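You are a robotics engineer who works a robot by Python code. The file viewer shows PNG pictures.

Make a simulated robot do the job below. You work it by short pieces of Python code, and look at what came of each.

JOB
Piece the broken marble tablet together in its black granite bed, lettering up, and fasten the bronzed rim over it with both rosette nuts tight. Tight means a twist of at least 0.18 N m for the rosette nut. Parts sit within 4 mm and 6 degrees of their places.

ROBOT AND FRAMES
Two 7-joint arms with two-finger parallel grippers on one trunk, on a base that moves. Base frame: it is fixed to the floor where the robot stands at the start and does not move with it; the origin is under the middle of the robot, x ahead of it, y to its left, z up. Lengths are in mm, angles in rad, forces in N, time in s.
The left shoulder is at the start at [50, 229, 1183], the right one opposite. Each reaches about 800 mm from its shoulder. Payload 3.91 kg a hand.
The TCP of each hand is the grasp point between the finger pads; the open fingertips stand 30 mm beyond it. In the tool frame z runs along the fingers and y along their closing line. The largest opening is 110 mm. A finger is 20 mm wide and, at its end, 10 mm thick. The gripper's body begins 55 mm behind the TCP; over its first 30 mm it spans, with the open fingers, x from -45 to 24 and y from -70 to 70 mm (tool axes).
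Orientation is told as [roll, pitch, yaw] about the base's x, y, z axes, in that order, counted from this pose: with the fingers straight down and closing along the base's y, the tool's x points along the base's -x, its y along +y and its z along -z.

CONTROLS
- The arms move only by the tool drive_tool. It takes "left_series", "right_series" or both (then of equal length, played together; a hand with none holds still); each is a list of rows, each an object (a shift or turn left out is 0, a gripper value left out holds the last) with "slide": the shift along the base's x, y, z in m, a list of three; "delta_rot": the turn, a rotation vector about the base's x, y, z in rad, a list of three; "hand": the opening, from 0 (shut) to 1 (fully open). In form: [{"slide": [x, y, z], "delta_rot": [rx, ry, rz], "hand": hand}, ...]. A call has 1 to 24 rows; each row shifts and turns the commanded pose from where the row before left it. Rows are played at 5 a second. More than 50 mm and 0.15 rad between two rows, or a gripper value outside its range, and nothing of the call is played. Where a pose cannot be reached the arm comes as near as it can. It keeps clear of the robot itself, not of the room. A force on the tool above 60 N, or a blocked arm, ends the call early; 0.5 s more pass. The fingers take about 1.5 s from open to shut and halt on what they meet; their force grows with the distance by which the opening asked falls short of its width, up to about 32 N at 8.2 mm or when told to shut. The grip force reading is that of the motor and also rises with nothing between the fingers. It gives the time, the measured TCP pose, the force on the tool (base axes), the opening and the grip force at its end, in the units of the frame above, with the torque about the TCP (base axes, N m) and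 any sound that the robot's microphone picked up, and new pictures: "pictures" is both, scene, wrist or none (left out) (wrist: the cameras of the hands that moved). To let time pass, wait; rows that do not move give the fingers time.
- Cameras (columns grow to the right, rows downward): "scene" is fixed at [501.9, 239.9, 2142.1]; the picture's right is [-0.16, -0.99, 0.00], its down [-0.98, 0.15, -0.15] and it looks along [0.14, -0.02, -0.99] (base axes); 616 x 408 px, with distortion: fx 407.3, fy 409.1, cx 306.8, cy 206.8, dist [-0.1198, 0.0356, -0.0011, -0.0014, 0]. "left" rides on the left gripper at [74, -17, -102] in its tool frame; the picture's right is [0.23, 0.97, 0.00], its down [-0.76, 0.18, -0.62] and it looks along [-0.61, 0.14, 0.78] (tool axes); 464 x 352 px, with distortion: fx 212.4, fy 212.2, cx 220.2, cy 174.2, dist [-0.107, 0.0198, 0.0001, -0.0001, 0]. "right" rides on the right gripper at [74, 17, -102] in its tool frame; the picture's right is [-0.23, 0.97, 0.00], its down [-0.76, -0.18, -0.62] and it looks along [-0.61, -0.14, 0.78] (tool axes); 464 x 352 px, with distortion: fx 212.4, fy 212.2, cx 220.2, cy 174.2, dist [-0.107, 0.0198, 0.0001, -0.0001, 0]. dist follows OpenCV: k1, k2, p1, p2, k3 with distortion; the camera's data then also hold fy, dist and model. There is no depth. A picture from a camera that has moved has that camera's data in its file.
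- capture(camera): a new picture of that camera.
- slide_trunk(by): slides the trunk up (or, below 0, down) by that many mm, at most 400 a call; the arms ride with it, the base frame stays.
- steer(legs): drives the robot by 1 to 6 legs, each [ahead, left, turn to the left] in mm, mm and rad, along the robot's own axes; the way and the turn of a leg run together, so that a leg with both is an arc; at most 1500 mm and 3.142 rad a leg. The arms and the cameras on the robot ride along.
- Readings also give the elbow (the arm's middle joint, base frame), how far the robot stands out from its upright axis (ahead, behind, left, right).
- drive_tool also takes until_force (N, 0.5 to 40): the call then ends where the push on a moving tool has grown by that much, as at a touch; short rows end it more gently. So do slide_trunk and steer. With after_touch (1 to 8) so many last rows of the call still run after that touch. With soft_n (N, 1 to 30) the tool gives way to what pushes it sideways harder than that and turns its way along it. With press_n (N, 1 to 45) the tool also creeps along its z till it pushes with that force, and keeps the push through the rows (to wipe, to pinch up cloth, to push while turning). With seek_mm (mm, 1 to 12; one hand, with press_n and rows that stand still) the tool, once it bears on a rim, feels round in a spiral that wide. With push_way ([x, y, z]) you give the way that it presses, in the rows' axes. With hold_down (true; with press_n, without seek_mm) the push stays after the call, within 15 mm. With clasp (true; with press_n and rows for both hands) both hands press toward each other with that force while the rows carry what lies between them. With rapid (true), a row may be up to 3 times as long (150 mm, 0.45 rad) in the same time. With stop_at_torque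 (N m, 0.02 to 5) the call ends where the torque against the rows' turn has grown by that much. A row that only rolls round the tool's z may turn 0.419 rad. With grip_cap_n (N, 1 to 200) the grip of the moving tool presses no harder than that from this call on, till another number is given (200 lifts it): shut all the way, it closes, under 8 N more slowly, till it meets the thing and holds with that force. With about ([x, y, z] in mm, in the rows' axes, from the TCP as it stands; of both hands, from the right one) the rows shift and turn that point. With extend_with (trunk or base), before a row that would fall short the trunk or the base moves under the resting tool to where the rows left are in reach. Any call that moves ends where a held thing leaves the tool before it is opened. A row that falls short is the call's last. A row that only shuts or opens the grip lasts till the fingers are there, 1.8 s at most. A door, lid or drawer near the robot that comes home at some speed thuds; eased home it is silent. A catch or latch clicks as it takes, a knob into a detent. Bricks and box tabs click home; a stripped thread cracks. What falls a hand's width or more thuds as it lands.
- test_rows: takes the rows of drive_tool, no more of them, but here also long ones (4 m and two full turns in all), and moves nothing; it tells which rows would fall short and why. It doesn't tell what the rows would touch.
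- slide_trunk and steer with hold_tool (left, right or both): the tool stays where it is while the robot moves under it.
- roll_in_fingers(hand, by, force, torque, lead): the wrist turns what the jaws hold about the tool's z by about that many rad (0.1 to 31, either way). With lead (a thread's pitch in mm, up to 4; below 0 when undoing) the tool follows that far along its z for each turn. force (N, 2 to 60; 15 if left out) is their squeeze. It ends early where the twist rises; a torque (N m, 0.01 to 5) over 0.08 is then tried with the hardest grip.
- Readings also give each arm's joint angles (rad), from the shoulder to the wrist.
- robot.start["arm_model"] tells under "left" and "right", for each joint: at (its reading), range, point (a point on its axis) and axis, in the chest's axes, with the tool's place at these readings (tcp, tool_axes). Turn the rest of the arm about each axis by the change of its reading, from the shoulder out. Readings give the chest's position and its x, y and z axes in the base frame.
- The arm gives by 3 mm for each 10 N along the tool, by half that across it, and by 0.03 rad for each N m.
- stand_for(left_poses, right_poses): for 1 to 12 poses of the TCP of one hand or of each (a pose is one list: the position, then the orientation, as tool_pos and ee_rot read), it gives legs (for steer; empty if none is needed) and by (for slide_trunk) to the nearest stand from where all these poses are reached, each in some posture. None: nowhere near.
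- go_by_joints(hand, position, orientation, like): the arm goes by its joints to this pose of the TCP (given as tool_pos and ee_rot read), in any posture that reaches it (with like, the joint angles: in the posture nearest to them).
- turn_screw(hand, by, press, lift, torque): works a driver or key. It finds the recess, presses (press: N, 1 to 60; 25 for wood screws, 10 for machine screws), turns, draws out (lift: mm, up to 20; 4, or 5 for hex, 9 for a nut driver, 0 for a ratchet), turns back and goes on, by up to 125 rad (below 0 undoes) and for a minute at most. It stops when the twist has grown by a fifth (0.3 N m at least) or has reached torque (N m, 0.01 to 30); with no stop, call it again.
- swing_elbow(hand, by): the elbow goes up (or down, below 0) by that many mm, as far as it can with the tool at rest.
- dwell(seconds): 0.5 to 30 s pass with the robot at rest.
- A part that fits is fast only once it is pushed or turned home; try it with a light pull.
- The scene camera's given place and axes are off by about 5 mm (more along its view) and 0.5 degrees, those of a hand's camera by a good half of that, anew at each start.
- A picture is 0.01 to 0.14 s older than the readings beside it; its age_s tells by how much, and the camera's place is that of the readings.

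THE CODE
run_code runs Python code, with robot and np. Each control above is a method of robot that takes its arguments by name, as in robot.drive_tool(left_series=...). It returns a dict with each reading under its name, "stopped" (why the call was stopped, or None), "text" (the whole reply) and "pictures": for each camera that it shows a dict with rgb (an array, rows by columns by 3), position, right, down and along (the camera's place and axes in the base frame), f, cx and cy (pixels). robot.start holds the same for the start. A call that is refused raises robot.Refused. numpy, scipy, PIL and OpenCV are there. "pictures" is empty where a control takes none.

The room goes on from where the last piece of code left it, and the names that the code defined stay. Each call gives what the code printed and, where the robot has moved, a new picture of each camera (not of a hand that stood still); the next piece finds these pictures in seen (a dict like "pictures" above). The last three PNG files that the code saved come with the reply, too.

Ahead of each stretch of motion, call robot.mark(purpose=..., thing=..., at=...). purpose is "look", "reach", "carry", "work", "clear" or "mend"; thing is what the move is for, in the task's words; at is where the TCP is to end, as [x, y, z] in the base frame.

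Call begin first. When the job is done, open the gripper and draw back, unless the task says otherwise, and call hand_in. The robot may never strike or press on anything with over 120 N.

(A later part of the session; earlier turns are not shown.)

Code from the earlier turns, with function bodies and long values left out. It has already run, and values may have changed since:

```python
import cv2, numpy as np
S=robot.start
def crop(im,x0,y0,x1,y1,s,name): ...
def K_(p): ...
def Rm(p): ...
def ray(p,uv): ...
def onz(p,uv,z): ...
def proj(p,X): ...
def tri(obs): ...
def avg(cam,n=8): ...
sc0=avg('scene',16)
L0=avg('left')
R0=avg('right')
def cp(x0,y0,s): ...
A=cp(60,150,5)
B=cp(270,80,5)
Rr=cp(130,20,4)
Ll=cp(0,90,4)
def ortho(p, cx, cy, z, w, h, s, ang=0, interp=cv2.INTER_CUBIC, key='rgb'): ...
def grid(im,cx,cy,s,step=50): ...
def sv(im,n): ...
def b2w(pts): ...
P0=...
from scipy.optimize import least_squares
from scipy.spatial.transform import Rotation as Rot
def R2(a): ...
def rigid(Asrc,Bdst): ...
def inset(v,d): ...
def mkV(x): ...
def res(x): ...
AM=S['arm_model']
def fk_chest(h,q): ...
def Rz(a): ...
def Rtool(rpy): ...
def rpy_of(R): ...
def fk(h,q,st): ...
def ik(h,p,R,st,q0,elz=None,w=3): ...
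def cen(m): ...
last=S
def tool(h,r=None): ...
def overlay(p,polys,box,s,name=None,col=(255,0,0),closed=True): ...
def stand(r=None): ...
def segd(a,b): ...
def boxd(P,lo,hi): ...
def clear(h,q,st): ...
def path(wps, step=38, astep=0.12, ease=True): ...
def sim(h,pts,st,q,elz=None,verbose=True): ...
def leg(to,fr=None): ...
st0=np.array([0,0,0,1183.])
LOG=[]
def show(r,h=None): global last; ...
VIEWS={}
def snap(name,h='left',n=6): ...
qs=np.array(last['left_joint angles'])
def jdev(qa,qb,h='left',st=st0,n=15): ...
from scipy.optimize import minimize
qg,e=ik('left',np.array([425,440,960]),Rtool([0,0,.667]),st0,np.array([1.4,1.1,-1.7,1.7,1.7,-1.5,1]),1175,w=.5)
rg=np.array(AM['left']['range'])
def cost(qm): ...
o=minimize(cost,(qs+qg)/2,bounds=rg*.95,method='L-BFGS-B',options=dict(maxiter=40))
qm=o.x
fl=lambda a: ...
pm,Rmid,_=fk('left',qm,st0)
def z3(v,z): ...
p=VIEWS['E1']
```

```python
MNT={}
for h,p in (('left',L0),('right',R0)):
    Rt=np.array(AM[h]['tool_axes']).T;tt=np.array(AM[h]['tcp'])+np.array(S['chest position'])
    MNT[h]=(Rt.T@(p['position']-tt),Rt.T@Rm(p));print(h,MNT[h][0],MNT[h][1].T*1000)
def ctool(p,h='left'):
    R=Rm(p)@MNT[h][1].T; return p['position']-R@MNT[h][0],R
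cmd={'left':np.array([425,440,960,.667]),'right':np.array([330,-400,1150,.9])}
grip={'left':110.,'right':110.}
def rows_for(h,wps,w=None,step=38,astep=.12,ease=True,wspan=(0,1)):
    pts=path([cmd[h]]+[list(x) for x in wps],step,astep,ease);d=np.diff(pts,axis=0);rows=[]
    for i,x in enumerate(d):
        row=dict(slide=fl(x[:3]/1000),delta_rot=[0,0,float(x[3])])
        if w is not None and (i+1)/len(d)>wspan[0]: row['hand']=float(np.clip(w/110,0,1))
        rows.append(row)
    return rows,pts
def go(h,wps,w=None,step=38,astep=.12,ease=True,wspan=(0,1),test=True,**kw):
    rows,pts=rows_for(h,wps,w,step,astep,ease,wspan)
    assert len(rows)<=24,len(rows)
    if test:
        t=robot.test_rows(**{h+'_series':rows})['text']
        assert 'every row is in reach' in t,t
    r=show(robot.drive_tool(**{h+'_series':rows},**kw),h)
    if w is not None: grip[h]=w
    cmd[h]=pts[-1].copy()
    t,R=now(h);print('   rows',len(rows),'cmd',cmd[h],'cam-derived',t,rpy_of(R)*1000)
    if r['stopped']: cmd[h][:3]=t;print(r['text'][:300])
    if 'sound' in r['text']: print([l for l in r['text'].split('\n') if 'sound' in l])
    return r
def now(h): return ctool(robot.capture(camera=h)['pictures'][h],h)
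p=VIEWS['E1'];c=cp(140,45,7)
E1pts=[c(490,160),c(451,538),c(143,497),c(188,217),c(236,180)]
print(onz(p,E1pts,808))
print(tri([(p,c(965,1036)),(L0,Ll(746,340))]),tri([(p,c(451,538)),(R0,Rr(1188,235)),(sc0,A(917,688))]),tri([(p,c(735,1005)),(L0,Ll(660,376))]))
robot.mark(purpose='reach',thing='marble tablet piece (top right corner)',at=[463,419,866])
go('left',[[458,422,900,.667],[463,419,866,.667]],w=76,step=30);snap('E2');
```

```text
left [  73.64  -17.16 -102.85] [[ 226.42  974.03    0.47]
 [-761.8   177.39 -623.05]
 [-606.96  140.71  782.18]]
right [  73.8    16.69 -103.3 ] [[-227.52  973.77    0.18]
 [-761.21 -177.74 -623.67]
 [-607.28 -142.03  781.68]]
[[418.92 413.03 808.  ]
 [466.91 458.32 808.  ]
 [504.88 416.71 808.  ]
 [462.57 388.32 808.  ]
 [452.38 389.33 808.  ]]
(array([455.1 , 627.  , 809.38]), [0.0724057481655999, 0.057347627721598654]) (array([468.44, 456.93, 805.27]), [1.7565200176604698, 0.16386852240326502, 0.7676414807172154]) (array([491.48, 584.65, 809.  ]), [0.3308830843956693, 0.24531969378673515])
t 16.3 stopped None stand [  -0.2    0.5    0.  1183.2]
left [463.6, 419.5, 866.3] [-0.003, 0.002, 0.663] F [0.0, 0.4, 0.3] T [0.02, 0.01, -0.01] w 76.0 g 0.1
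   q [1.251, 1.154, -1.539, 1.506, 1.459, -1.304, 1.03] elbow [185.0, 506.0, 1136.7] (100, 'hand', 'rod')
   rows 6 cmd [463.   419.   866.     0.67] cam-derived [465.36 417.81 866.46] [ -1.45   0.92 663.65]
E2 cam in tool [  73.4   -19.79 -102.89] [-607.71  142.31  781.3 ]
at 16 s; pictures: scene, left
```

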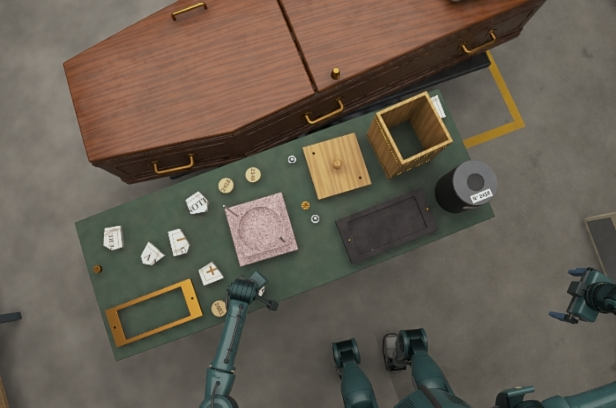

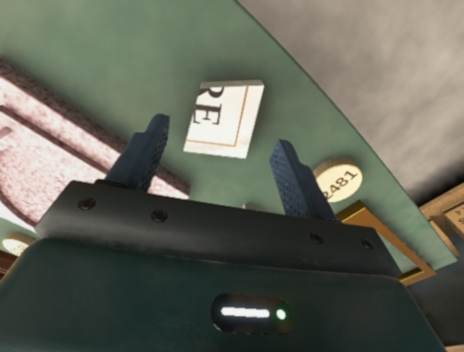

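```python
for r in LOG: print(r['left_tool_pos'],fk('left',r['left_joint angles'],stand(r)*[1,1,0,1])[0],r['chest axes'])
print(robot.capture(camera='left').keys())
p=VIEWS['E2']
def fingers(p,h='left',w=None):
    t,R=ctool(p,h) if 'tp' not in p else p['tp'];w=(p['w'] if w is None else w)/2
    return [np.array([[10,sg*w,30],[-10,sg*w,30],[-10,sg*w,-30],[10,sg*w,-30]])@R.T+t for sg in (1,-1)]
overlay(p,[],(120,65,310,205),8,'a.png')
overlay(VIEWS['E1'],[],(100,55,330,205),7,'b.png');
```

```text
[245.8, 651.4, 1049.4] [ 244.07  650.82 1050.21] [[1.0, 0.0, -0.0002], [0.0, 1.0, -0.0001], [0.0002, 0.0001, 1.0]]
[265.4, 843.0, 1069.6] [ 265.87  843.04 1069.81] [[1.0, 0.0, 0.0], [0.0, 1.0, -0.0001], [0.0, 0.0001, 1.0]]
[424.6, 441.3, 959.6] [424.86 440.74 959.92] [[1.0, 0.0, -0.0001], [0.0, 1.0, 0.0], [0.0001, 0.0, 1.0]]
[463.6, 419.5, 866.3] [462.92 419.83 866.84] [[1.0, 0.0, 0.0], [0.0, 1.0, 0.0], [0.0, 0.0, 1.0]]
dict_keys(['stopped', 'text', 'taken', 'pictures'])
at 16 s; pictures: a.png, b.png
```

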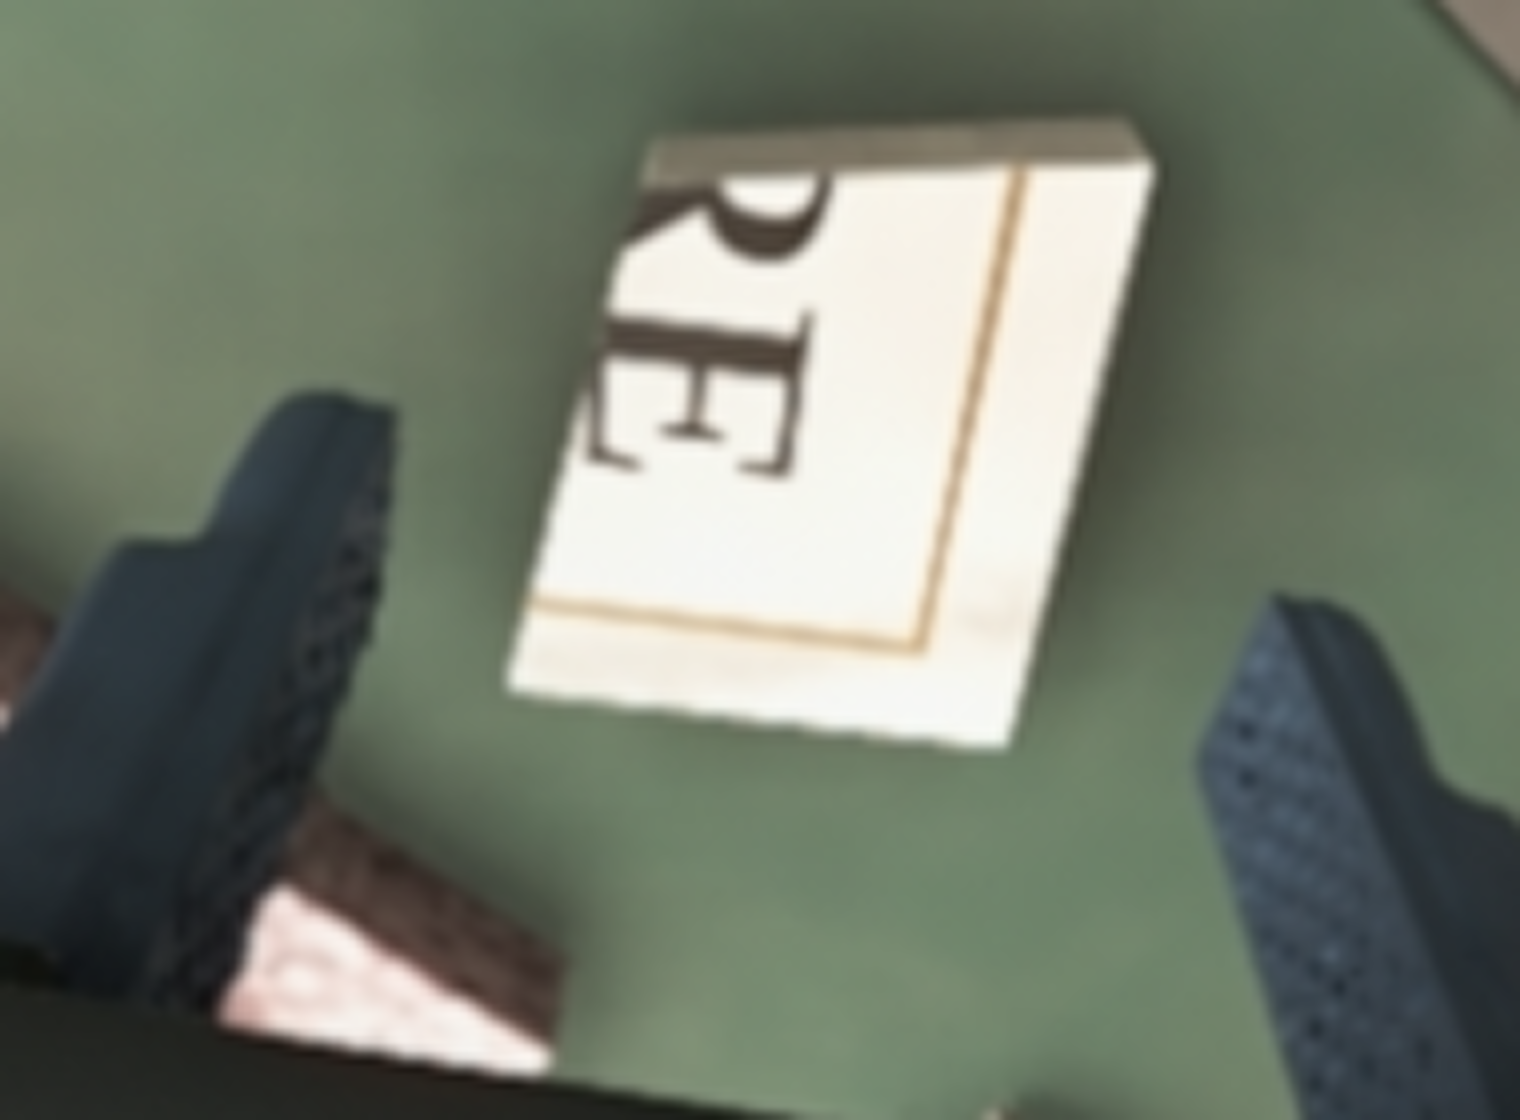

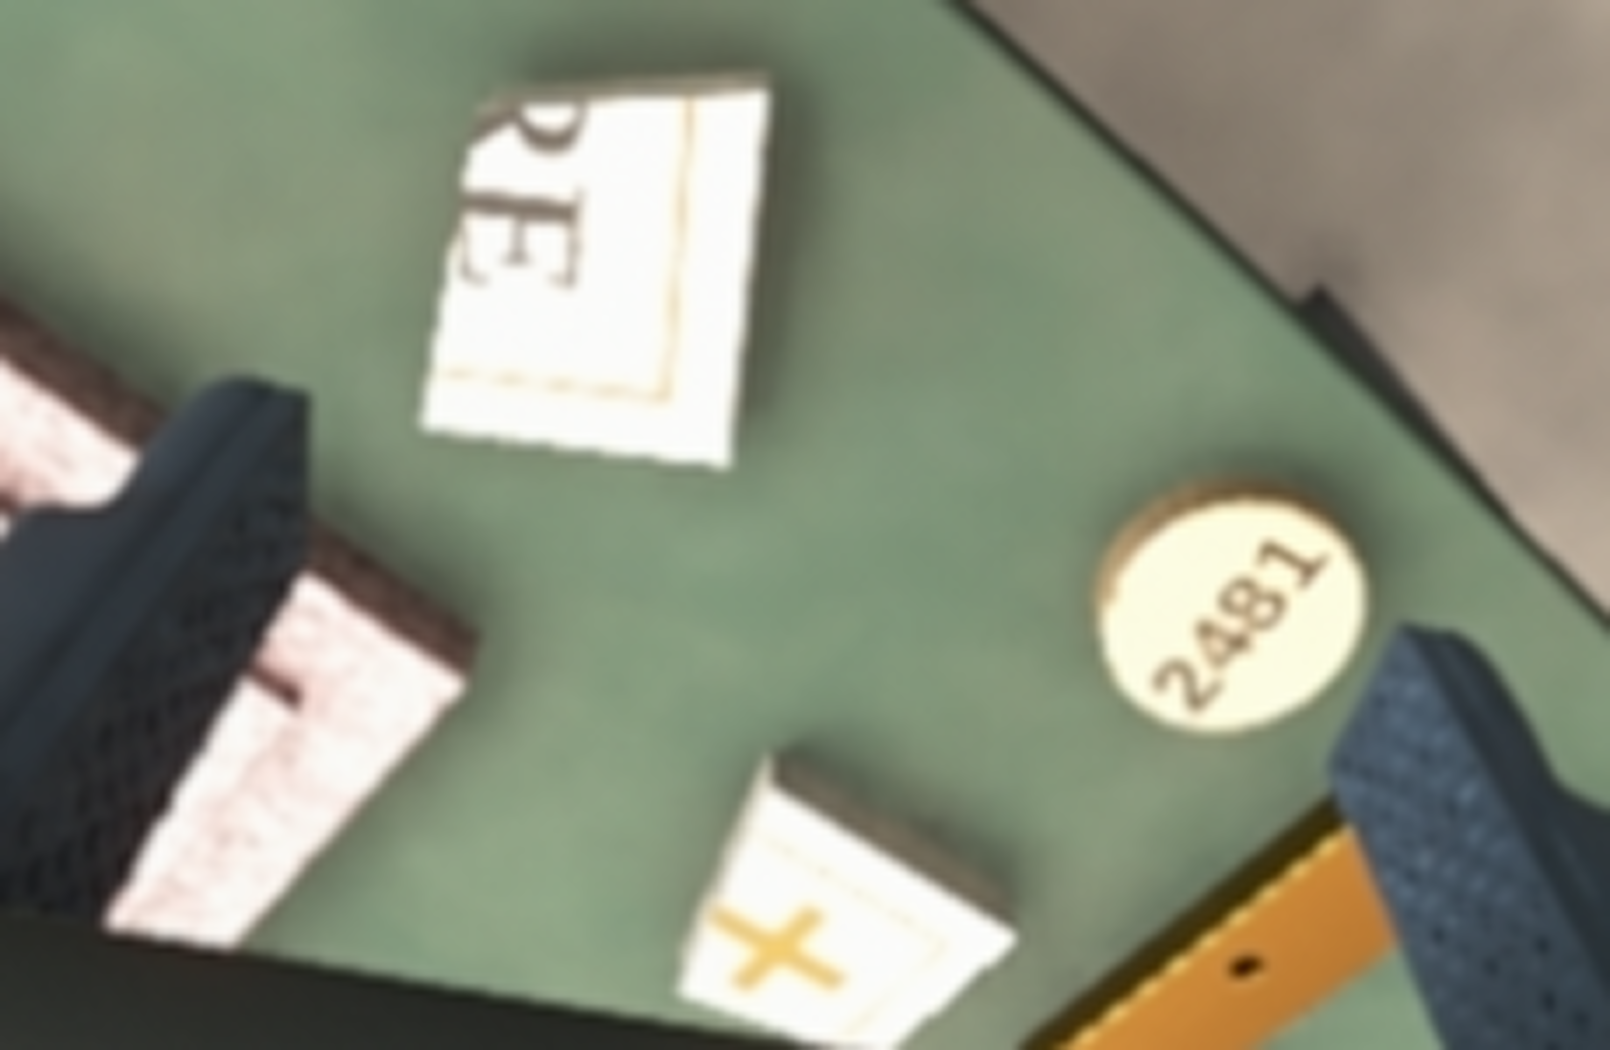

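```python
def fkr(h,r):
    p,R,_=fk_chest(h,r[h+'_joint angles']);C=np.array(r['chest axes']).T
    return C@p+np.array(r['chest position']),C@R
def best(h,r,p=None):
    L=[tool(h,r),fkr(h,r)];w=[1,1]
    if p is not None: L.append(ctool(p,h));w.append(.35)
    return np.average([l[0] for l in L],0,w),Rot.from_matrix([l[1] for l in L]).mean().as_matrix()
VIEWS['L0']=L0;L0['tp']=best('left',S,L0);L0['h']='left';L0['w']=110
VIEWS['E1']['tp']=best('left',LOG[2],VIEWS['E1']);VIEWS['E2']['tp']=best('left',LOG[3],VIEWS['E2'])
CAL={'left':np.zeros(6),'right':np.zeros(6)}
def rv(v): return cv2.Rodrigues(np.array(v,float))[0]
def cam(p,cal=None,dp=np.zeros(6),tp=None):
    if isinstance(p,str):p=VIEWS[p]
    h=p['h'];cal=CAL[h] if cal is None else cal
    t,R=p['tp'] if tp is None else tp;t=t+dp[:3];R=rv(dp[3:]/1000)@R
    q=dict(p);q['tp']=(t,R);q['position']=t+R@(MNT[h][0]+cal[:3]);M=R@rv(cal[3:]/1000)@MNT[h][1];q['right'],q['down'],q['along']=M.T
    return q
ID=(np.zeros(3),np.eye(3))
ca=cp(120,65,8);cb=cp(100,55,7)
FING={'left':[(76,1,-1,ca(399,409)),(76,1,1,ca(1275,593)),(76,-1,1,ca(1195,763)),(110,1,-1,cb(309,394)),(110,1,1,cb(1401,623)),(110,-1,1,cb(1326,768)),(110,-1,-1,cb(309,566)),(76,-1,-1,ca(377,612))]}
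OB={'Ec1':[('E1',cb(771,90)),('E2',ca(1157,160))],'Ec2':[('E1',cb(731,468)),('E2',ca(1010,749))],'Ec3':[('E1',cb(421,429)),('E2',ca(506,689))],
 'Eg':[('E1',cb(667,399)),('E2',ca(920,648))],'pl':[('E1',cb(467,683)),('E2',ca(555,1055)),('L0',Ll(111,376))],'plb':[('E1',cb(481,638)),('E2',ca(568,962))],
 'hole':[('E1',cb(1244,966)),('L0',Ll(746,340))],'Xc':[('E1',cb(1018,938)),('L0',Ll(660,376))],'Xd':[('E1',cb(772,787)),('L0',Ll(533,377))]}
def BA(OB,h='left',verbose=True):
    vs=sorted({v for o in OB.values() for v,_ in o});ks=list(OB)
    X0=np.array([tri([(cam(v),uv) for v,uv in OB[k]])[0] for k in ks])
    def f(x):
        cal=x[:6];hw=x[6];r=[cal[:3]/2.,cal[3:]/4.,[(hw-10)/.7]]
        c0=cam(vs[0],cal,tp=ID)
        r+=[(proj(c0,[sx*hw,sy*w/2,30])[0]-uv)/.5 for w,sx,sy,uv in FING[h]]
        dp=x[7:7+6*len(vs)].reshape(-1,6);X=x[7+6*len(vs):].reshape(-1,3)
        r+=[dp[:,:3].ravel()/.45,dp[:,3:].ravel()/1.]
        cs={v:cam(v,cal,d) for v,d in zip(vs,dp)}
        for k,Xk in zip(ks,X): r+=[(proj(cs[v],Xk)[0]-uv)/.35 for v,uv in OB[k]]
        return np.concatenate(r)
    s=least_squares(f,np.r_[CAL[h],10,np.zeros(6*len(vs)),X0.ravel()],loss='soft_l1',f_scale=2)
    sd=np.sqrt(np.diag(np.linalg.pinv(s.jac.T@s.jac)));n=7+6*len(vs)
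    print('cal',s.x[:7],'sd',sd[:7],'rms',np.sqrt(np.mean(s.fun**2)));print('fing',s.fun[7:7+2*len(FING[h])]*.5)
    X=dict(zip(ks,s.x[n:].reshape(-1,3)))
    if verbose:
        for v,d in zip(vs,s.x[7:n].reshape(-1,6)):print(v,d)
        for k,d in zip(ks,sd[n:].reshape(-1,3)):print(k,X[k],d)
    return s.x[:6],X
CAL['left'],X=BA(OB)
c2=cam('E2');zt=np.mean([X[k][2] for k in ('Ec1','Ec2','Ec3','Eg')])
top=onz(c2,[ca(1157,160),ca(1010,749),ca(506,689),ca(641,185)],zt);print(top,np.linalg.norm(np.roll(top,-1,0)-top,axis=1))
for th in (14,16,18,20): print(th,(proj(c2,top[[0,3]]-[0,0,th])-[120,65]+.5).ravel()*8)
```

```text
cal [-2.36 -1.96  1.74 -4.57 -2.18 -3.46  9.5 ] sd [0.53 0.66 0.47 3.85 3.44 2.5  0.15] rms 12.705288368998854
fing [ 0.33 -0.08 -0.72  0.2  -0.41  0.39  0.11 -0.41  0.09  0.29 -0.07  0.22 -0.51  0.28  0.59 -0.77]
E1 [ 0.41 -2.85 -0.19  0.41 -0.05 -0.49]
E2 [-0.82  0.33  0.49 -0.35 -0.32 -0.02]
L0 [ 0.24  0.69 -0.25  0.35  0.29  1.56]
Ec1 [419.76 410.82 820.92] [0.63 1.24 3.61]
Ec2 [464.04 452.71 821.45] [1.33 2.19 3.72]
Ec3 [498.24 413.18 824.79] [2.75 1.8  5.05]
Eg [463.57 436.06 823.19] [1.44 2.03 4.1 ]
pl [474.95 408.11 895.26] [47.41 39.49 61.26]
plb [530.05 452.79 808.44] [2.85 2.32 4.27]
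hole [458.31 628.44 806.76] [1.01 1.41 1.85]
Xc [494.6  586.41 806.99] [1.1  1.4  2.03]
Xd [510.77 517.6  807.23] [1.24 1.3  2.36]
[[420.77 409.98 822.59]
 [464.32 451.38 822.59]
 [499.77 413.5  822.59]
 [455.79 384.84 822.59]] [60.09 51.89 52.49 43.11]
14 [1130.74  117.42  653.41  140.86]
16 [1127.23  111.79  654.97  135.03]
18 [1123.8   106.29  656.5   129.33]
20 [1120.44  100.91  658.    123.74]
at 16 s; pictures: none, as the robot has not moved
```

```python
OB['pl']=OB['pl'][:2]+[('sc',A(902,582))]
VIEWS['R0']=R0;R0['tp']=best('right',S,R0);R0['h']='right';R0['w']=110
cr=cp(40,90,4)
FING['right']=[(110,1,-1,cr(411,227)),(110,-1,-1,cr(457,310)),(110,1,1,cr(1029,99)),(110,-1,1,cr(1029,199))]
OB['Ec1']+=[('sc',A(996,754)),('R0',Rr(1131,157))];OB['Ec2']+=[('sc',A(917,688)),('R0',Rr(1188,235))];OB['Ec3']+=[('sc',A(973,622)),('R0',Rr(1101,317))]
OB['hole']+=[('sc',A(660,741))];OB['Xc']+=[('sc',A(718,679))];OB['Xd']+=[('sc',A(820,637)),('R0',Rr(1246,295))]
OB.update(pl2=[('sc',A(1190,496)),('L0',Ll(111,376))],rimc1=[('sc',A(714,826)),('L0',Ll(706,238))],
 bedc1=[('sc',B(411,918)),('R0',Rr(536,405))],bedc2=[('sc',B(329,706)),('R0',Rr(610,596))],pock1=[('sc',B(722,581)),('R0',Rr(234,713))],pock2=[('sc',B(786,738)),('R0',Rr(146,604))],pock3=[('sc',B(388,713)),('R0',Rr(553,596))],
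 silver=[('sc',B(226,694)),('R0',Rr(705,594)),('L0',Ll(58,453))])
OB['pl']+=[('R0',Rr(1154,361))]
CAL['scene']=np.zeros(6)
def scam(p=None,cal=None):
    p=sc0 if p is None else p;cal=CAL['scene'] if cal is None else cal
    q=dict(p);q['position']=sc0['position']+cal[:3];q['right'],q['down'],q['along']=(rv(cal[3:]/1000)@Rm(sc0)).T;return q
def BA(OB,verbose=True,store=True):
    vs=sorted({v for o in OB.values() for v,_ in o}-{'sc'});ks=list(OB);n=19+6*len(vs)
    X0=np.array([tri([(cam(v) if v!='sc' else scam(),uv) for v,uv in OB[k]])[0] for k in ks])
    idx={v:[(i,uv) for i,k in enumerate(ks) for vv,uv in OB[k] if vv==v] for v in vs+['sc']}
    idx={v:(np.array([a for a,b in l]),np.array([b for a,b in l])) for v,l in idx.items()}
    def f(x,out=False):
        cal=dict(left=x[:6],right=x[6:12],scene=x[12:18]);hw=x[18];r=[x[:18]/np.array([2,2,2,4,4,4]*2+[4,4,8,7,7,7]),[(hw-10)/.7]]
        for h,v in (('left','L0'),('right','R0')):
            c0=cam(v,cal[h],tp=ID)
            r+=[(proj(c0,[[sx*hw,sy*w/2,30] for w,sx,sy,uv in FING[h]])-np.array([a[3] for a in FING[h]])).ravel()/.5]
        dp=x[19:n].reshape(-1,6);X=x[n:].reshape(-1,3)
        r+=[dp[:,:3].ravel()/.45,dp[:,3:].ravel()/1.]
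        cs={v:cam(v,cal[VIEWS[v]['h']],d) for v,d in zip(vs,dp)};cs['sc']=scam(None,cal['scene'])
        for v,(i,uv) in idx.items():
            e=proj(cs[v],X[i])-uv;r+=[e.ravel()/.35]
            if out: print(v,'rms px',np.sqrt((e**2).mean()).round(2),[(ks[a],b) for a,b in zip(i,e) if np.abs(b).max()>.9])
        return np.concatenate(r)
    s=least_squares(f,np.r_[CAL['left'],CAL['right'],CAL['scene'],10,np.zeros(6*len(vs)),X0.ravel()],loss='soft_l1',f_scale=2)
    sd=np.sqrt(np.diag(np.linalg.pinv(s.jac.T@s.jac)));f(s.x,True)
    print('cal',s.x[:18].reshape(3,6),s.x[18],'\nsd',sd[:18].reshape(3,6))
    X=dict(zip(ks,s.x[n:].reshape(-1,3)))
    if verbose:
        for v,d in zip(vs,s.x[19:n].reshape(-1,6)):print(v,d)
        for k,d in zip(ks,sd[n:].reshape(-1,3)):print(k,X[k],d)
    if store: CAL['left'],CAL['right'],CAL['scene']=s.x[:18].reshape(3,6)
    return X
X=BA(OB)
c2=cam('E2');zt=np.mean([X[k][2] for k in ('Ec1','Ec2','Ec3','Xc','Xd')])
top=onz(c2,[ca(1157,160),ca(1010,749),ca(506,689),ca(641,185)],zt);print(top,np.linalg.norm(np.roll(top,-1,0)-top,axis=1))
for th in (14,16,18,20): print(th,(proj(c2,top[[0,3]]-[0,0,th])-[120,65]+.5).ravel()*8)
```

```text
E1 rms px 0.31 [('Xd', array([-1.03, -0.66]))]
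E2 rms px 0.1 []
L0 rms px 0.15 []
R0 rms px 0.57 [('Xd', array([ 2.51, -0.25]))]
sc rms px 0.2 []
cal [[-2.35 -1.3   1.55 -1.54 -1.28 -0.21]
 [ 0.9   0.11  1.07 -8.53 -2.4  -2.77]
 [ 0.21  1.04 -4.63  2.73 -0.39  9.07]] 9.592909701438709 
sd [[0.45 0.48 0.45 2.83 2.85 1.98]
 [0.49 0.41 0.51 2.04 2.71 1.98]
 [3.67 3.62 3.18 2.67 2.84 3.08]]
E1 [ 0.2  -0.41 -0.16 -0.44 -0.06 -0.19]
E2 [-0.46 -0.13 -0.   -0.04  0.06  0.12]
L0 [ 0.12  0.37  0.07  0.4  -0.24  0.43]
R0 [ 0.09  0.15  0.11  0.59 -0.2  -0.16]
Ec1 [420.23 413.43 811.75] [0.49 0.66 1.69]
Ec2 [466.96 457.35 812.71] [0.72 1.   1.81]
Ec3 [503.59 416.12 815.03] [0.97 0.72 1.78]
Eg [466.77 440.21 813.66] [0.9  1.09 2.4 ]
pl [536.4  457.55 816.15] [1.07 0.94 1.59]
plb [535.97 456.83 799.62] [1.86 1.39 2.82]
hole [457.48 627.23 808.97] [0.79 1.06 1.37]
Xc [492.66 585.   810.21] [0.84 1.03 1.45]
Xd [510.31 516.52 808.35] [0.98 1.   1.69]
pl2 [565.15 265.74 813.25] [1.43 1.15 2.18]
rimc1 [399.41 600.17 809.68] [1.19 0.96 2.11]
bedc1 [493.64  97.41 811.92] [1.66 0.9  3.68]
bedc2 [636.6  130.13 815.19] [2.03 0.96 3.09]
pock1 [ 679.67 -140.83  816.78] [2.95 1.92 4.01]
pock2 [ 570.68 -163.92  818.5 ] [2.6  2.24 4.45]
pock3 [626.09  93.08 817.54] [2.1  0.94 3.21]
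silver [655.3  194.99 808.28] [1.6  0.92 2.23]
[[420.82 413.77 811.61]
 [467.8  458.11 811.61]
 [505.88 417.31 811.61]
 [458.45 386.63 811.61]] [64.6  55.81 56.49 46.39]
14 [1132.87  120.48  653.03  144.04]
16 [1129.62  115.22  654.55  138.6 ]
18 [1126.44  110.07  656.04  133.26]
20 [1123.32  105.02  657.5   128.03]
at 16 s; pictures: none, as the robot has not moved
```

```python
def snap(name,h='left',n=6):
    p=avg(h,n);p['w']=last[h+'_grip_width'];p['h']=h;p['stand']=stand();p['tp']=best(h,last,p);VIEWS[name]=p;return cam(p)
def now(h): return best(h,last,robot.capture(camera=h)['pictures'][h])
def normals(v):
    e=np.roll(v,-1,0)-v;e=e/np.linalg.norm(e,axis=1)[:,None];n=np.c_[-e[:,1],e[:,0]]
    return -n if n[0]@(v.mean(0)-v[0])>0 else n
def chord(v,c,a):
    n=normals(v);t=((v-c)*n).sum(1)/(n@a+1e-12);return t[n@a<-1e-6].max(),t[n@a>1e-6].min()
def grasp(v,i,j,near,shift=0):
    v=np.array(v)[:,:2];n=normals(v);a=n[i]-n[j];a/=np.linalg.norm(a);b=n[i]+n[j];b/=np.linalg.norm(b)+1e-9
    c=cen(v-v.mean(0))+v.mean(0)+b*shift;t0,t1=chord(v,c,a);yaw=np.arctan2(a[1],a[0])-np.pi/2;yaw+=np.round((near-yaw)/np.pi)*np.pi
    return c+a*(t0+t1)/2,yaw,t1-t0
g,yw,wd=grasp(top,0,2,.667,3);print(g,yw,wd)
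robot.mark(purpose='reach',thing='marble tablet piece (top right corner)',at=[*fl(g),833.5])
go('left',[[*g,848,yw],[*g,833.5,yw]],step=15);c3=snap('E3')
overlay(c3,[top],(120,75,310,215),8,'a.png');
```

```text
[461.4  418.02] 0.6653668090567049 49.726253595355786
t 17.7 stopped None stand [  -0.2    0.5    0.  1183.6]
left [462.5, 417.5, 833.9] [-0.003, 0.002, 0.663] F [0.1, 0.7, -0.2] T [-0.03, -0.01, 0.01] w 76.0 g 0.1
   q [1.222, 1.122, -1.6, 1.463, 1.454, -1.215, 1.028] elbow [194.4, 498.0, 1127.9] (100, 'hand', 'rod')
   rows 5 cmd [461.4  418.02 833.5    0.67] cam-derived [462.03 417.81 833.8 ] [ -1.15   2.26 663.79]
at 18 s; pictures: scene, left, a.png
```

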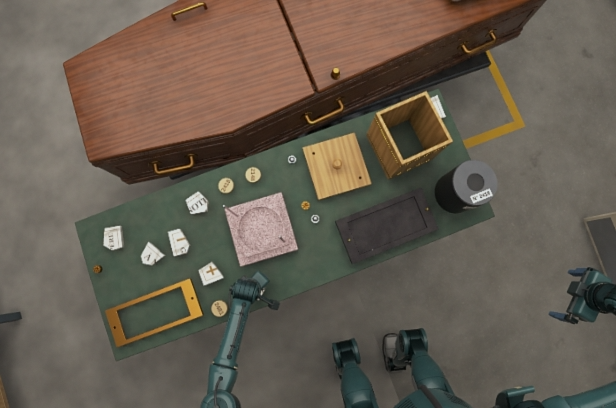

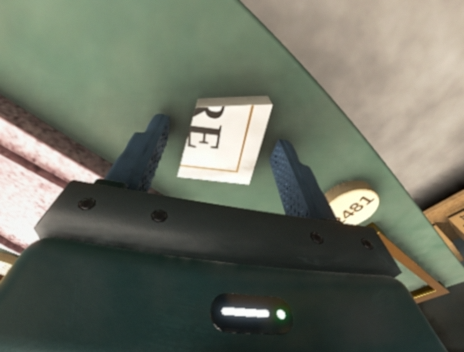

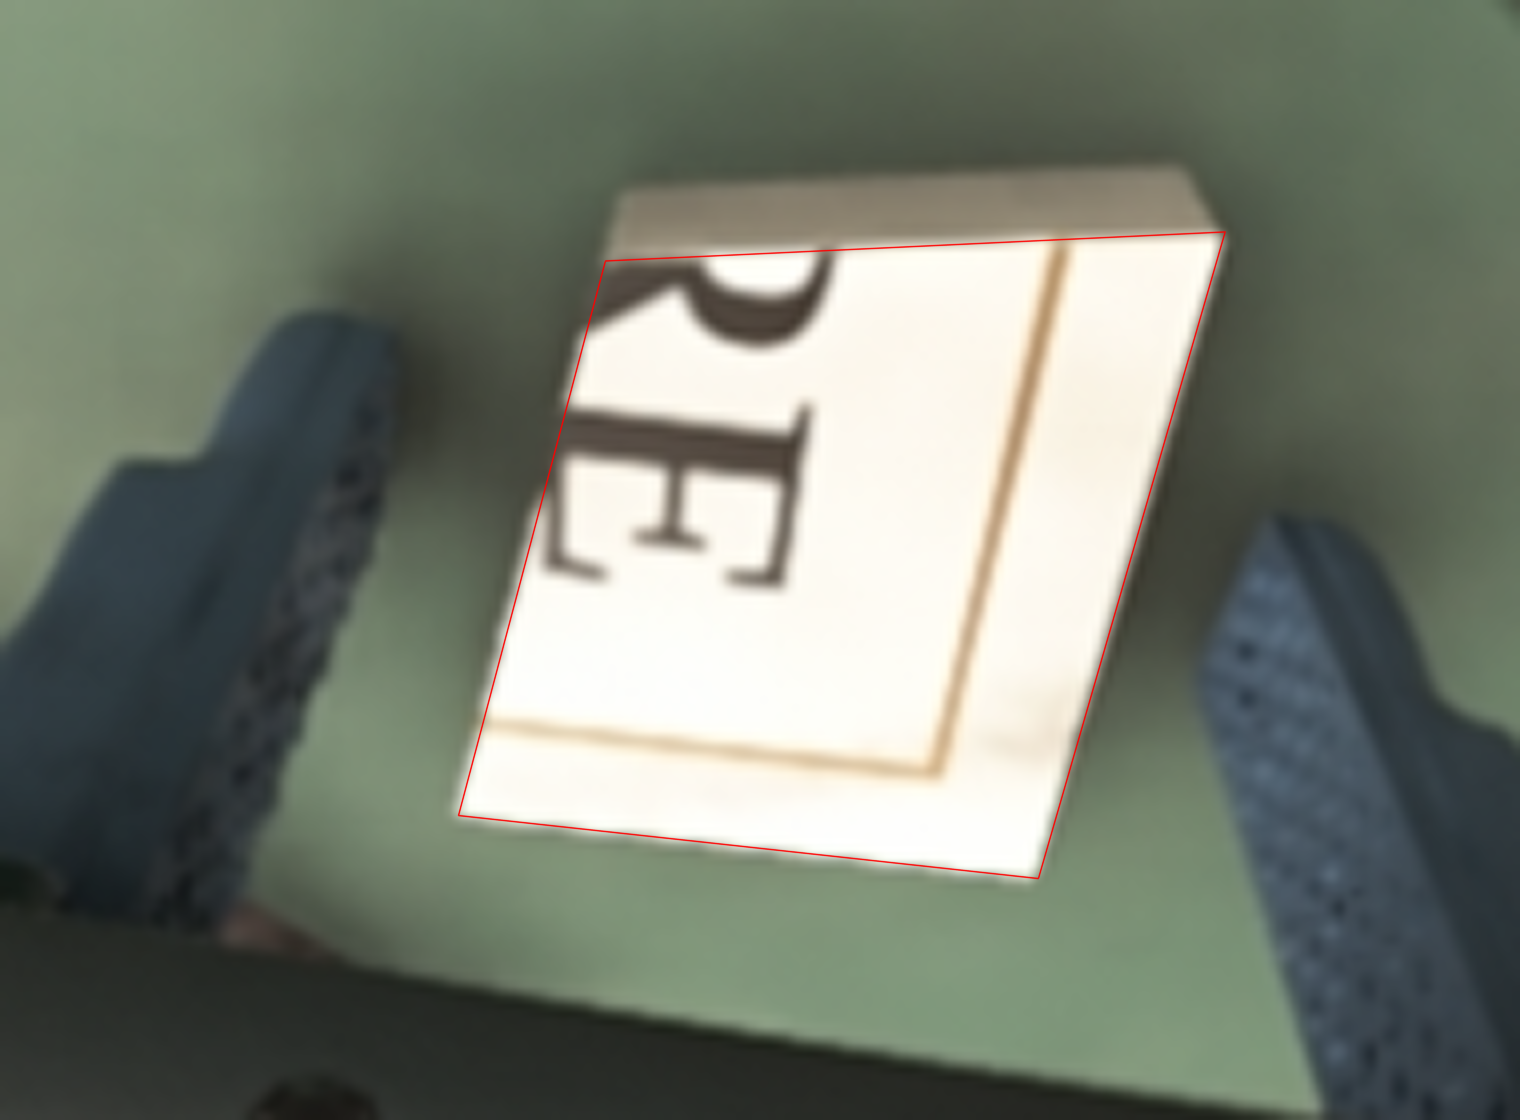

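```python
c=cp(120,75,8)
OB['Ec1']+=[('E3',c(1226,231))];OB['Ec2']+=[('E3',c(1039,883))];OB['Ec3']+=[('E3',c(454,821))];OB['Eg']+=[('E3',c(935,772))]
for th in (14,15,16,18): print(th,(proj(c3,top[[0,3]]-[0,0,th])-[120,75]+.5).ravel()*8)
def hand(h,w,**kw):
    r=show(robot.drive_tool(**{h+'_series':[dict(hand=float(np.clip(w/110,0,1)))]},**kw),h);grip[h]=w
    if 'sound' in r['text']: print([l for l in r['text'].split('\n') if 'sound' in l])
    return r
hand('left',0,grip_cap_n=24);c4=snap('E4')
overlay(c4,[top],(120,75,310,215),8,'a.png');
```

```text
14 [1190.57  171.55  621.87  198.73]
15 [1188.31  167.62  622.94  194.68]
16 [1186.07  163.74  624.    190.67]
18 [1181.68  156.12  626.09  182.8 ]
t 18.9 stopped None stand [  -0.2    0.5    0.  1183.6]
left [462.6, 417.5, 833.8] [-0.003, 0.002, 0.663] F [0.2, -0.4, -0.4] T [0.01, 0.01, 0.02] w 50.0 g 21.9
   q [1.222, 1.121, -1.6, 1.463, 1.454, -1.215, 1.028] elbow [194.4, 498.0, 1127.9] (99, 'hand', 'rod')
at 19 s; pictures: scene, left, a.png
```

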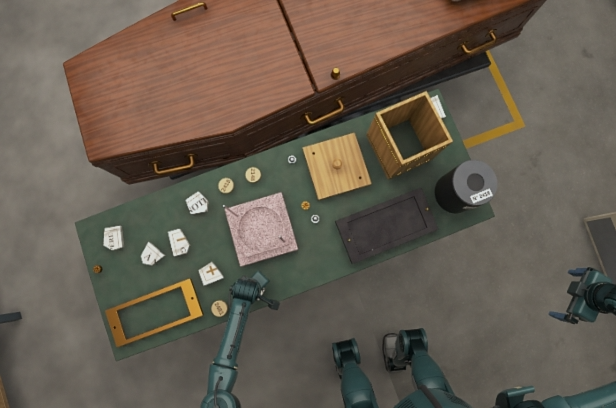

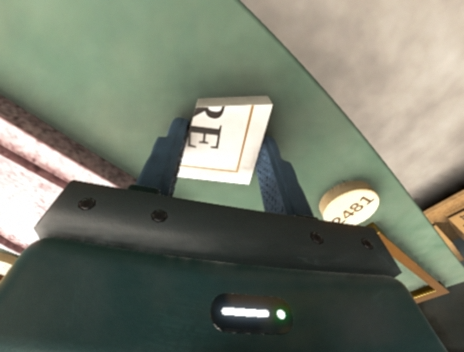

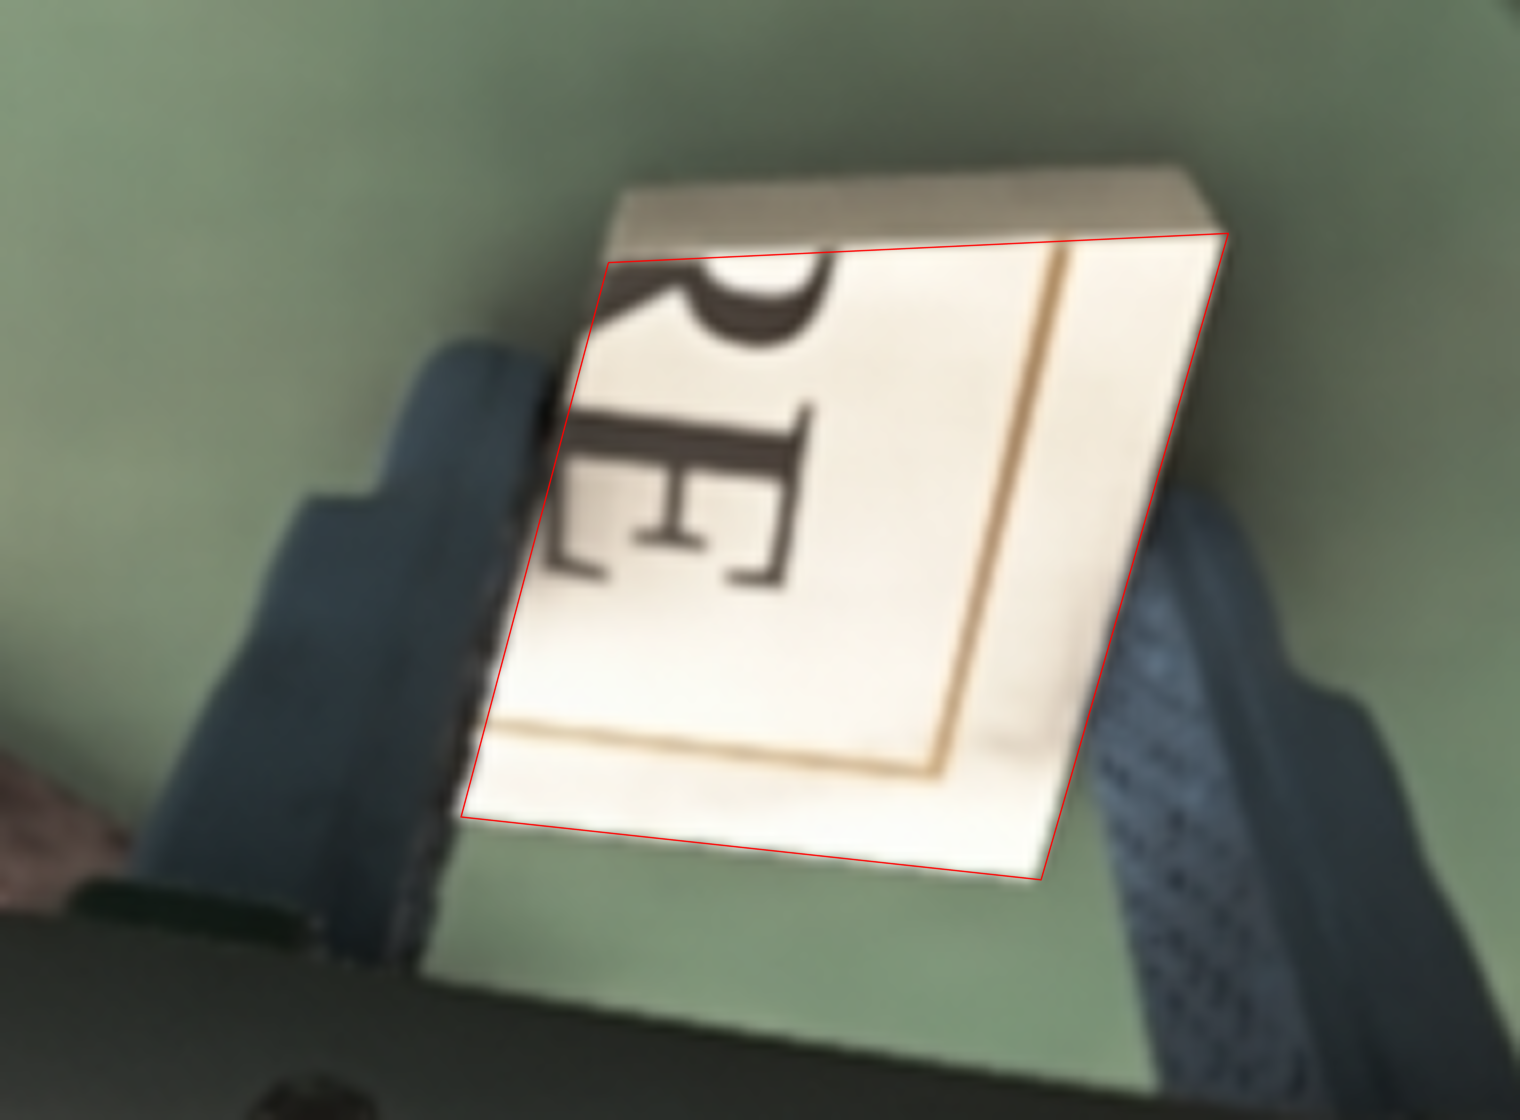

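```python
robot.mark(purpose='carry',thing='marble tablet piece (top right corner)',at=[485,100,915])
go('left',[[461,416,870,.66],[450,300,910,.1],[485,100,915,-1.1]],step=34,astep=.13);c5=snap('E5')
q=last['left_joint angles']
for t in np.linspace(0,1,6):
    s_=np.array([125*t,-10*t,-.25*t,stand()[3]]);print(fk('left',q,s_)[0],clear('left',q,s_),clear('right',last['right_joint angles'],s_))
```

```text
t 22.7 stopped None stand [  -0.1    0.5    0.  1183.4]
left [486.7, 101.2, 915.1] [-0.001, -0.002, -1.099] F [0.4, 0.2, -2.2] T [0.01, 0.0, 0.03] w 50.0 g 21.8
   q [1.417, 0.489, -1.602, 1.571, 1.435, -1.466, -0.007] elbow [325.9, 359.1, 1136.7] (143, 'hand', 'rod')
   rows 17 cmd [485.  100.  915.   -1.1] cam-derived [485.71 101.32 915.42] [   -0.3     -2.25 -1098.15]
[484.88 101.14 915.81] (144, 'hand', 'rod') (247, 'hand', 'urn')
[514.33  74.78 915.81] (135, 'fore', 'rod') (252, 'hand', 'urn')
[542.56  48.23 915.81] (117, 'fore', 'rod') (260, 'hand', 'urn')
[569.55  21.54 915.81] (97, 'fore', 'rod') (268, 'hand', 'urn')
[595.31  -5.21 915.81] (75, 'up', 'rod') (278, 'hand', 'urn')
[619.83 -31.97 915.81] (45, 'hand', 'box') (287, 'hand', 'urn')
at 23 s; pictures: scene, left
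```

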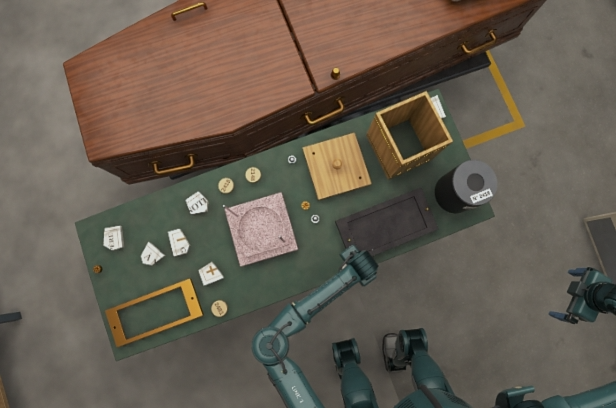

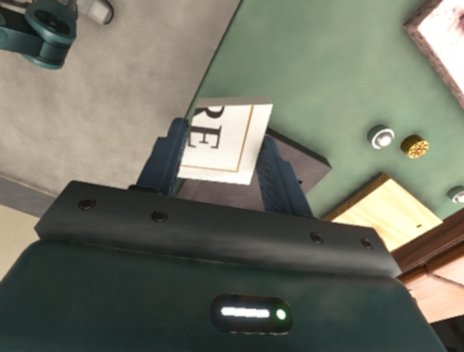

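```python
def steer(to,**kw):
    s0=stand();r=show(robot.steer(legs=[leg(to)],**kw));s1=stand()
    for h in cmd:
        if kw.get('hold_tool') in (h,'both'):continue
        cmd[h][:2]=s1[:2]+R2(s1[2]-s0[2])@(cmd[h][:2]-s0[:2]);cmd[h][3]+=s1[2]-s0[2]
    print('base',r['robot x, y, heading'],'cmd',cmd);return r
robot.mark(purpose='carry',thing='marble tablet piece (top right corner)',at=[610,-37,915])
steer([115,-15,-.25]);c6=snap('E6')
crop(c6['rgb'],60,0,440,240,4,'a.png')
```

```text
t 25.1 stopped stopped in leg 1: the held thing left the tool; the commanded pose is now the measured one stand [ 101.7   -12.2    -0.22 1182.6 ]
left [597.5, -19.9, 916.7] [0.002, 0.001, -1.324] F [0.1, -0.9, 0.7] T [0.03, -0.02, 0.0] w 0.2 g 25.3
   q [1.419, 0.485, -1.6, 1.567, 1.435, -1.47, -0.014] elbow [502.6, 264.6, 1138.8] (70, 'hand', 'box')
right [336.5, -474.2, 1149.5] [0.002, 0.002, 0.677] F [-0.1, -0.7, -0.4] T [-0.02, -0.01, -0.01] w 110.2 g 0.0
   q [2.159, 1.464, -1.653, 1.998, 1.854, -1.998, -0.304] elbow [78.5, -555.9, 1212.4] (289, 'hand', 'urn')
base [99.9, -12.2, -0.221] cmd {'left': array([596.8 , -21.95, 915.  ,  -1.32]), 'right': array([ 335.52, -475.55, 1150.  ,    0.68])}
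at 25 s; pictures: scene, right, left, a.png
```

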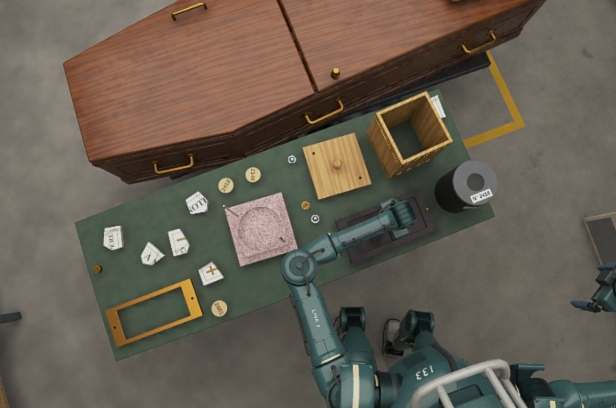

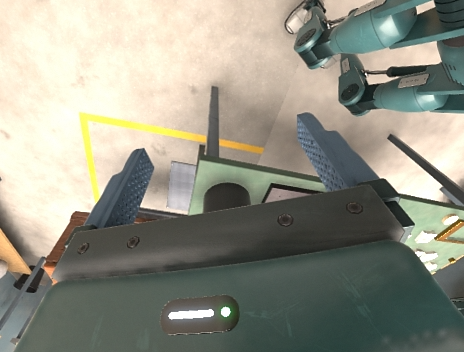

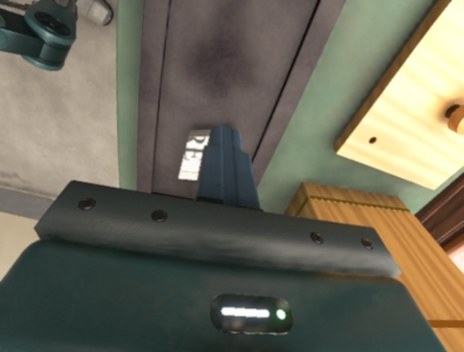

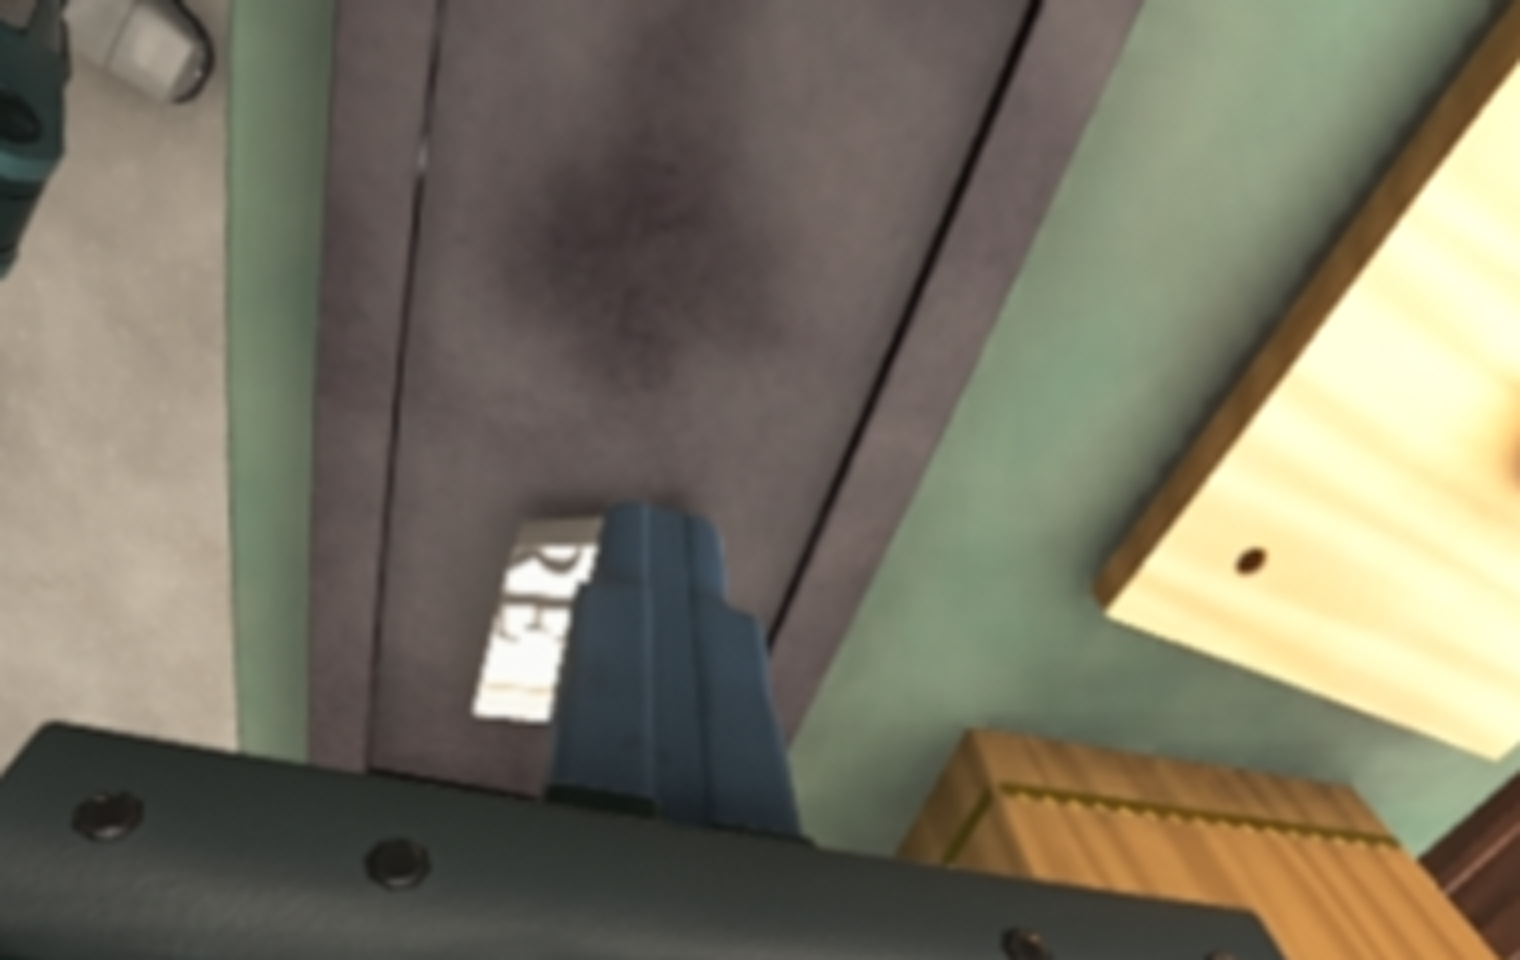

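```python
print(last['text'][:600])
a=overlay(cam('E4'),[],(150,85,300,200),5.3);b=overlay(cam('E5'),[],(150,85,300,200),5.3)
d=np.dstack([a[...,1],b[...,1],b[...,1]])
sv(np.vstack([np.hstack([a,b]),np.hstack([d,overlay(cam('E6'),[],(150,85,300,200),5.3)])]),'a.png')
```

```text
t: 25.1
left_tool_pos: [597.5, -19.9, 916.7]
left_ee_rot: [0.002, 0.001, -1.324]
left_contact_force: [0.1, -0.9, 0.7]
left_ft_torque: [0.03, -0.02, 0.0]
left_grip_width: 0.2
left_grasp_force: 25.3
left_joint angles: [1.419, 0.485, -1.6, 1.567, 1.435, -1.47, -0.014]
left_elbow: [502.6, 264.6, 1138.8]
right_tool_pos: [336.5, -474.2, 1149.5]
right_ee_rot: [0.002, 0.002, 0.677]
right_contact_force: [-0.1, -0.7, -0.4]
right_ft_torque: [-0.02, -0.01, -0.01]
right_grip_width: 110.2
right_grasp_force: 0.0
right_joint angles: [2.159, 1.464, -1.653, 1.998, 1.854, -1.998, -0.304]
right_elbow: [78.5, -555
at 25 s; pictures: a.png
```

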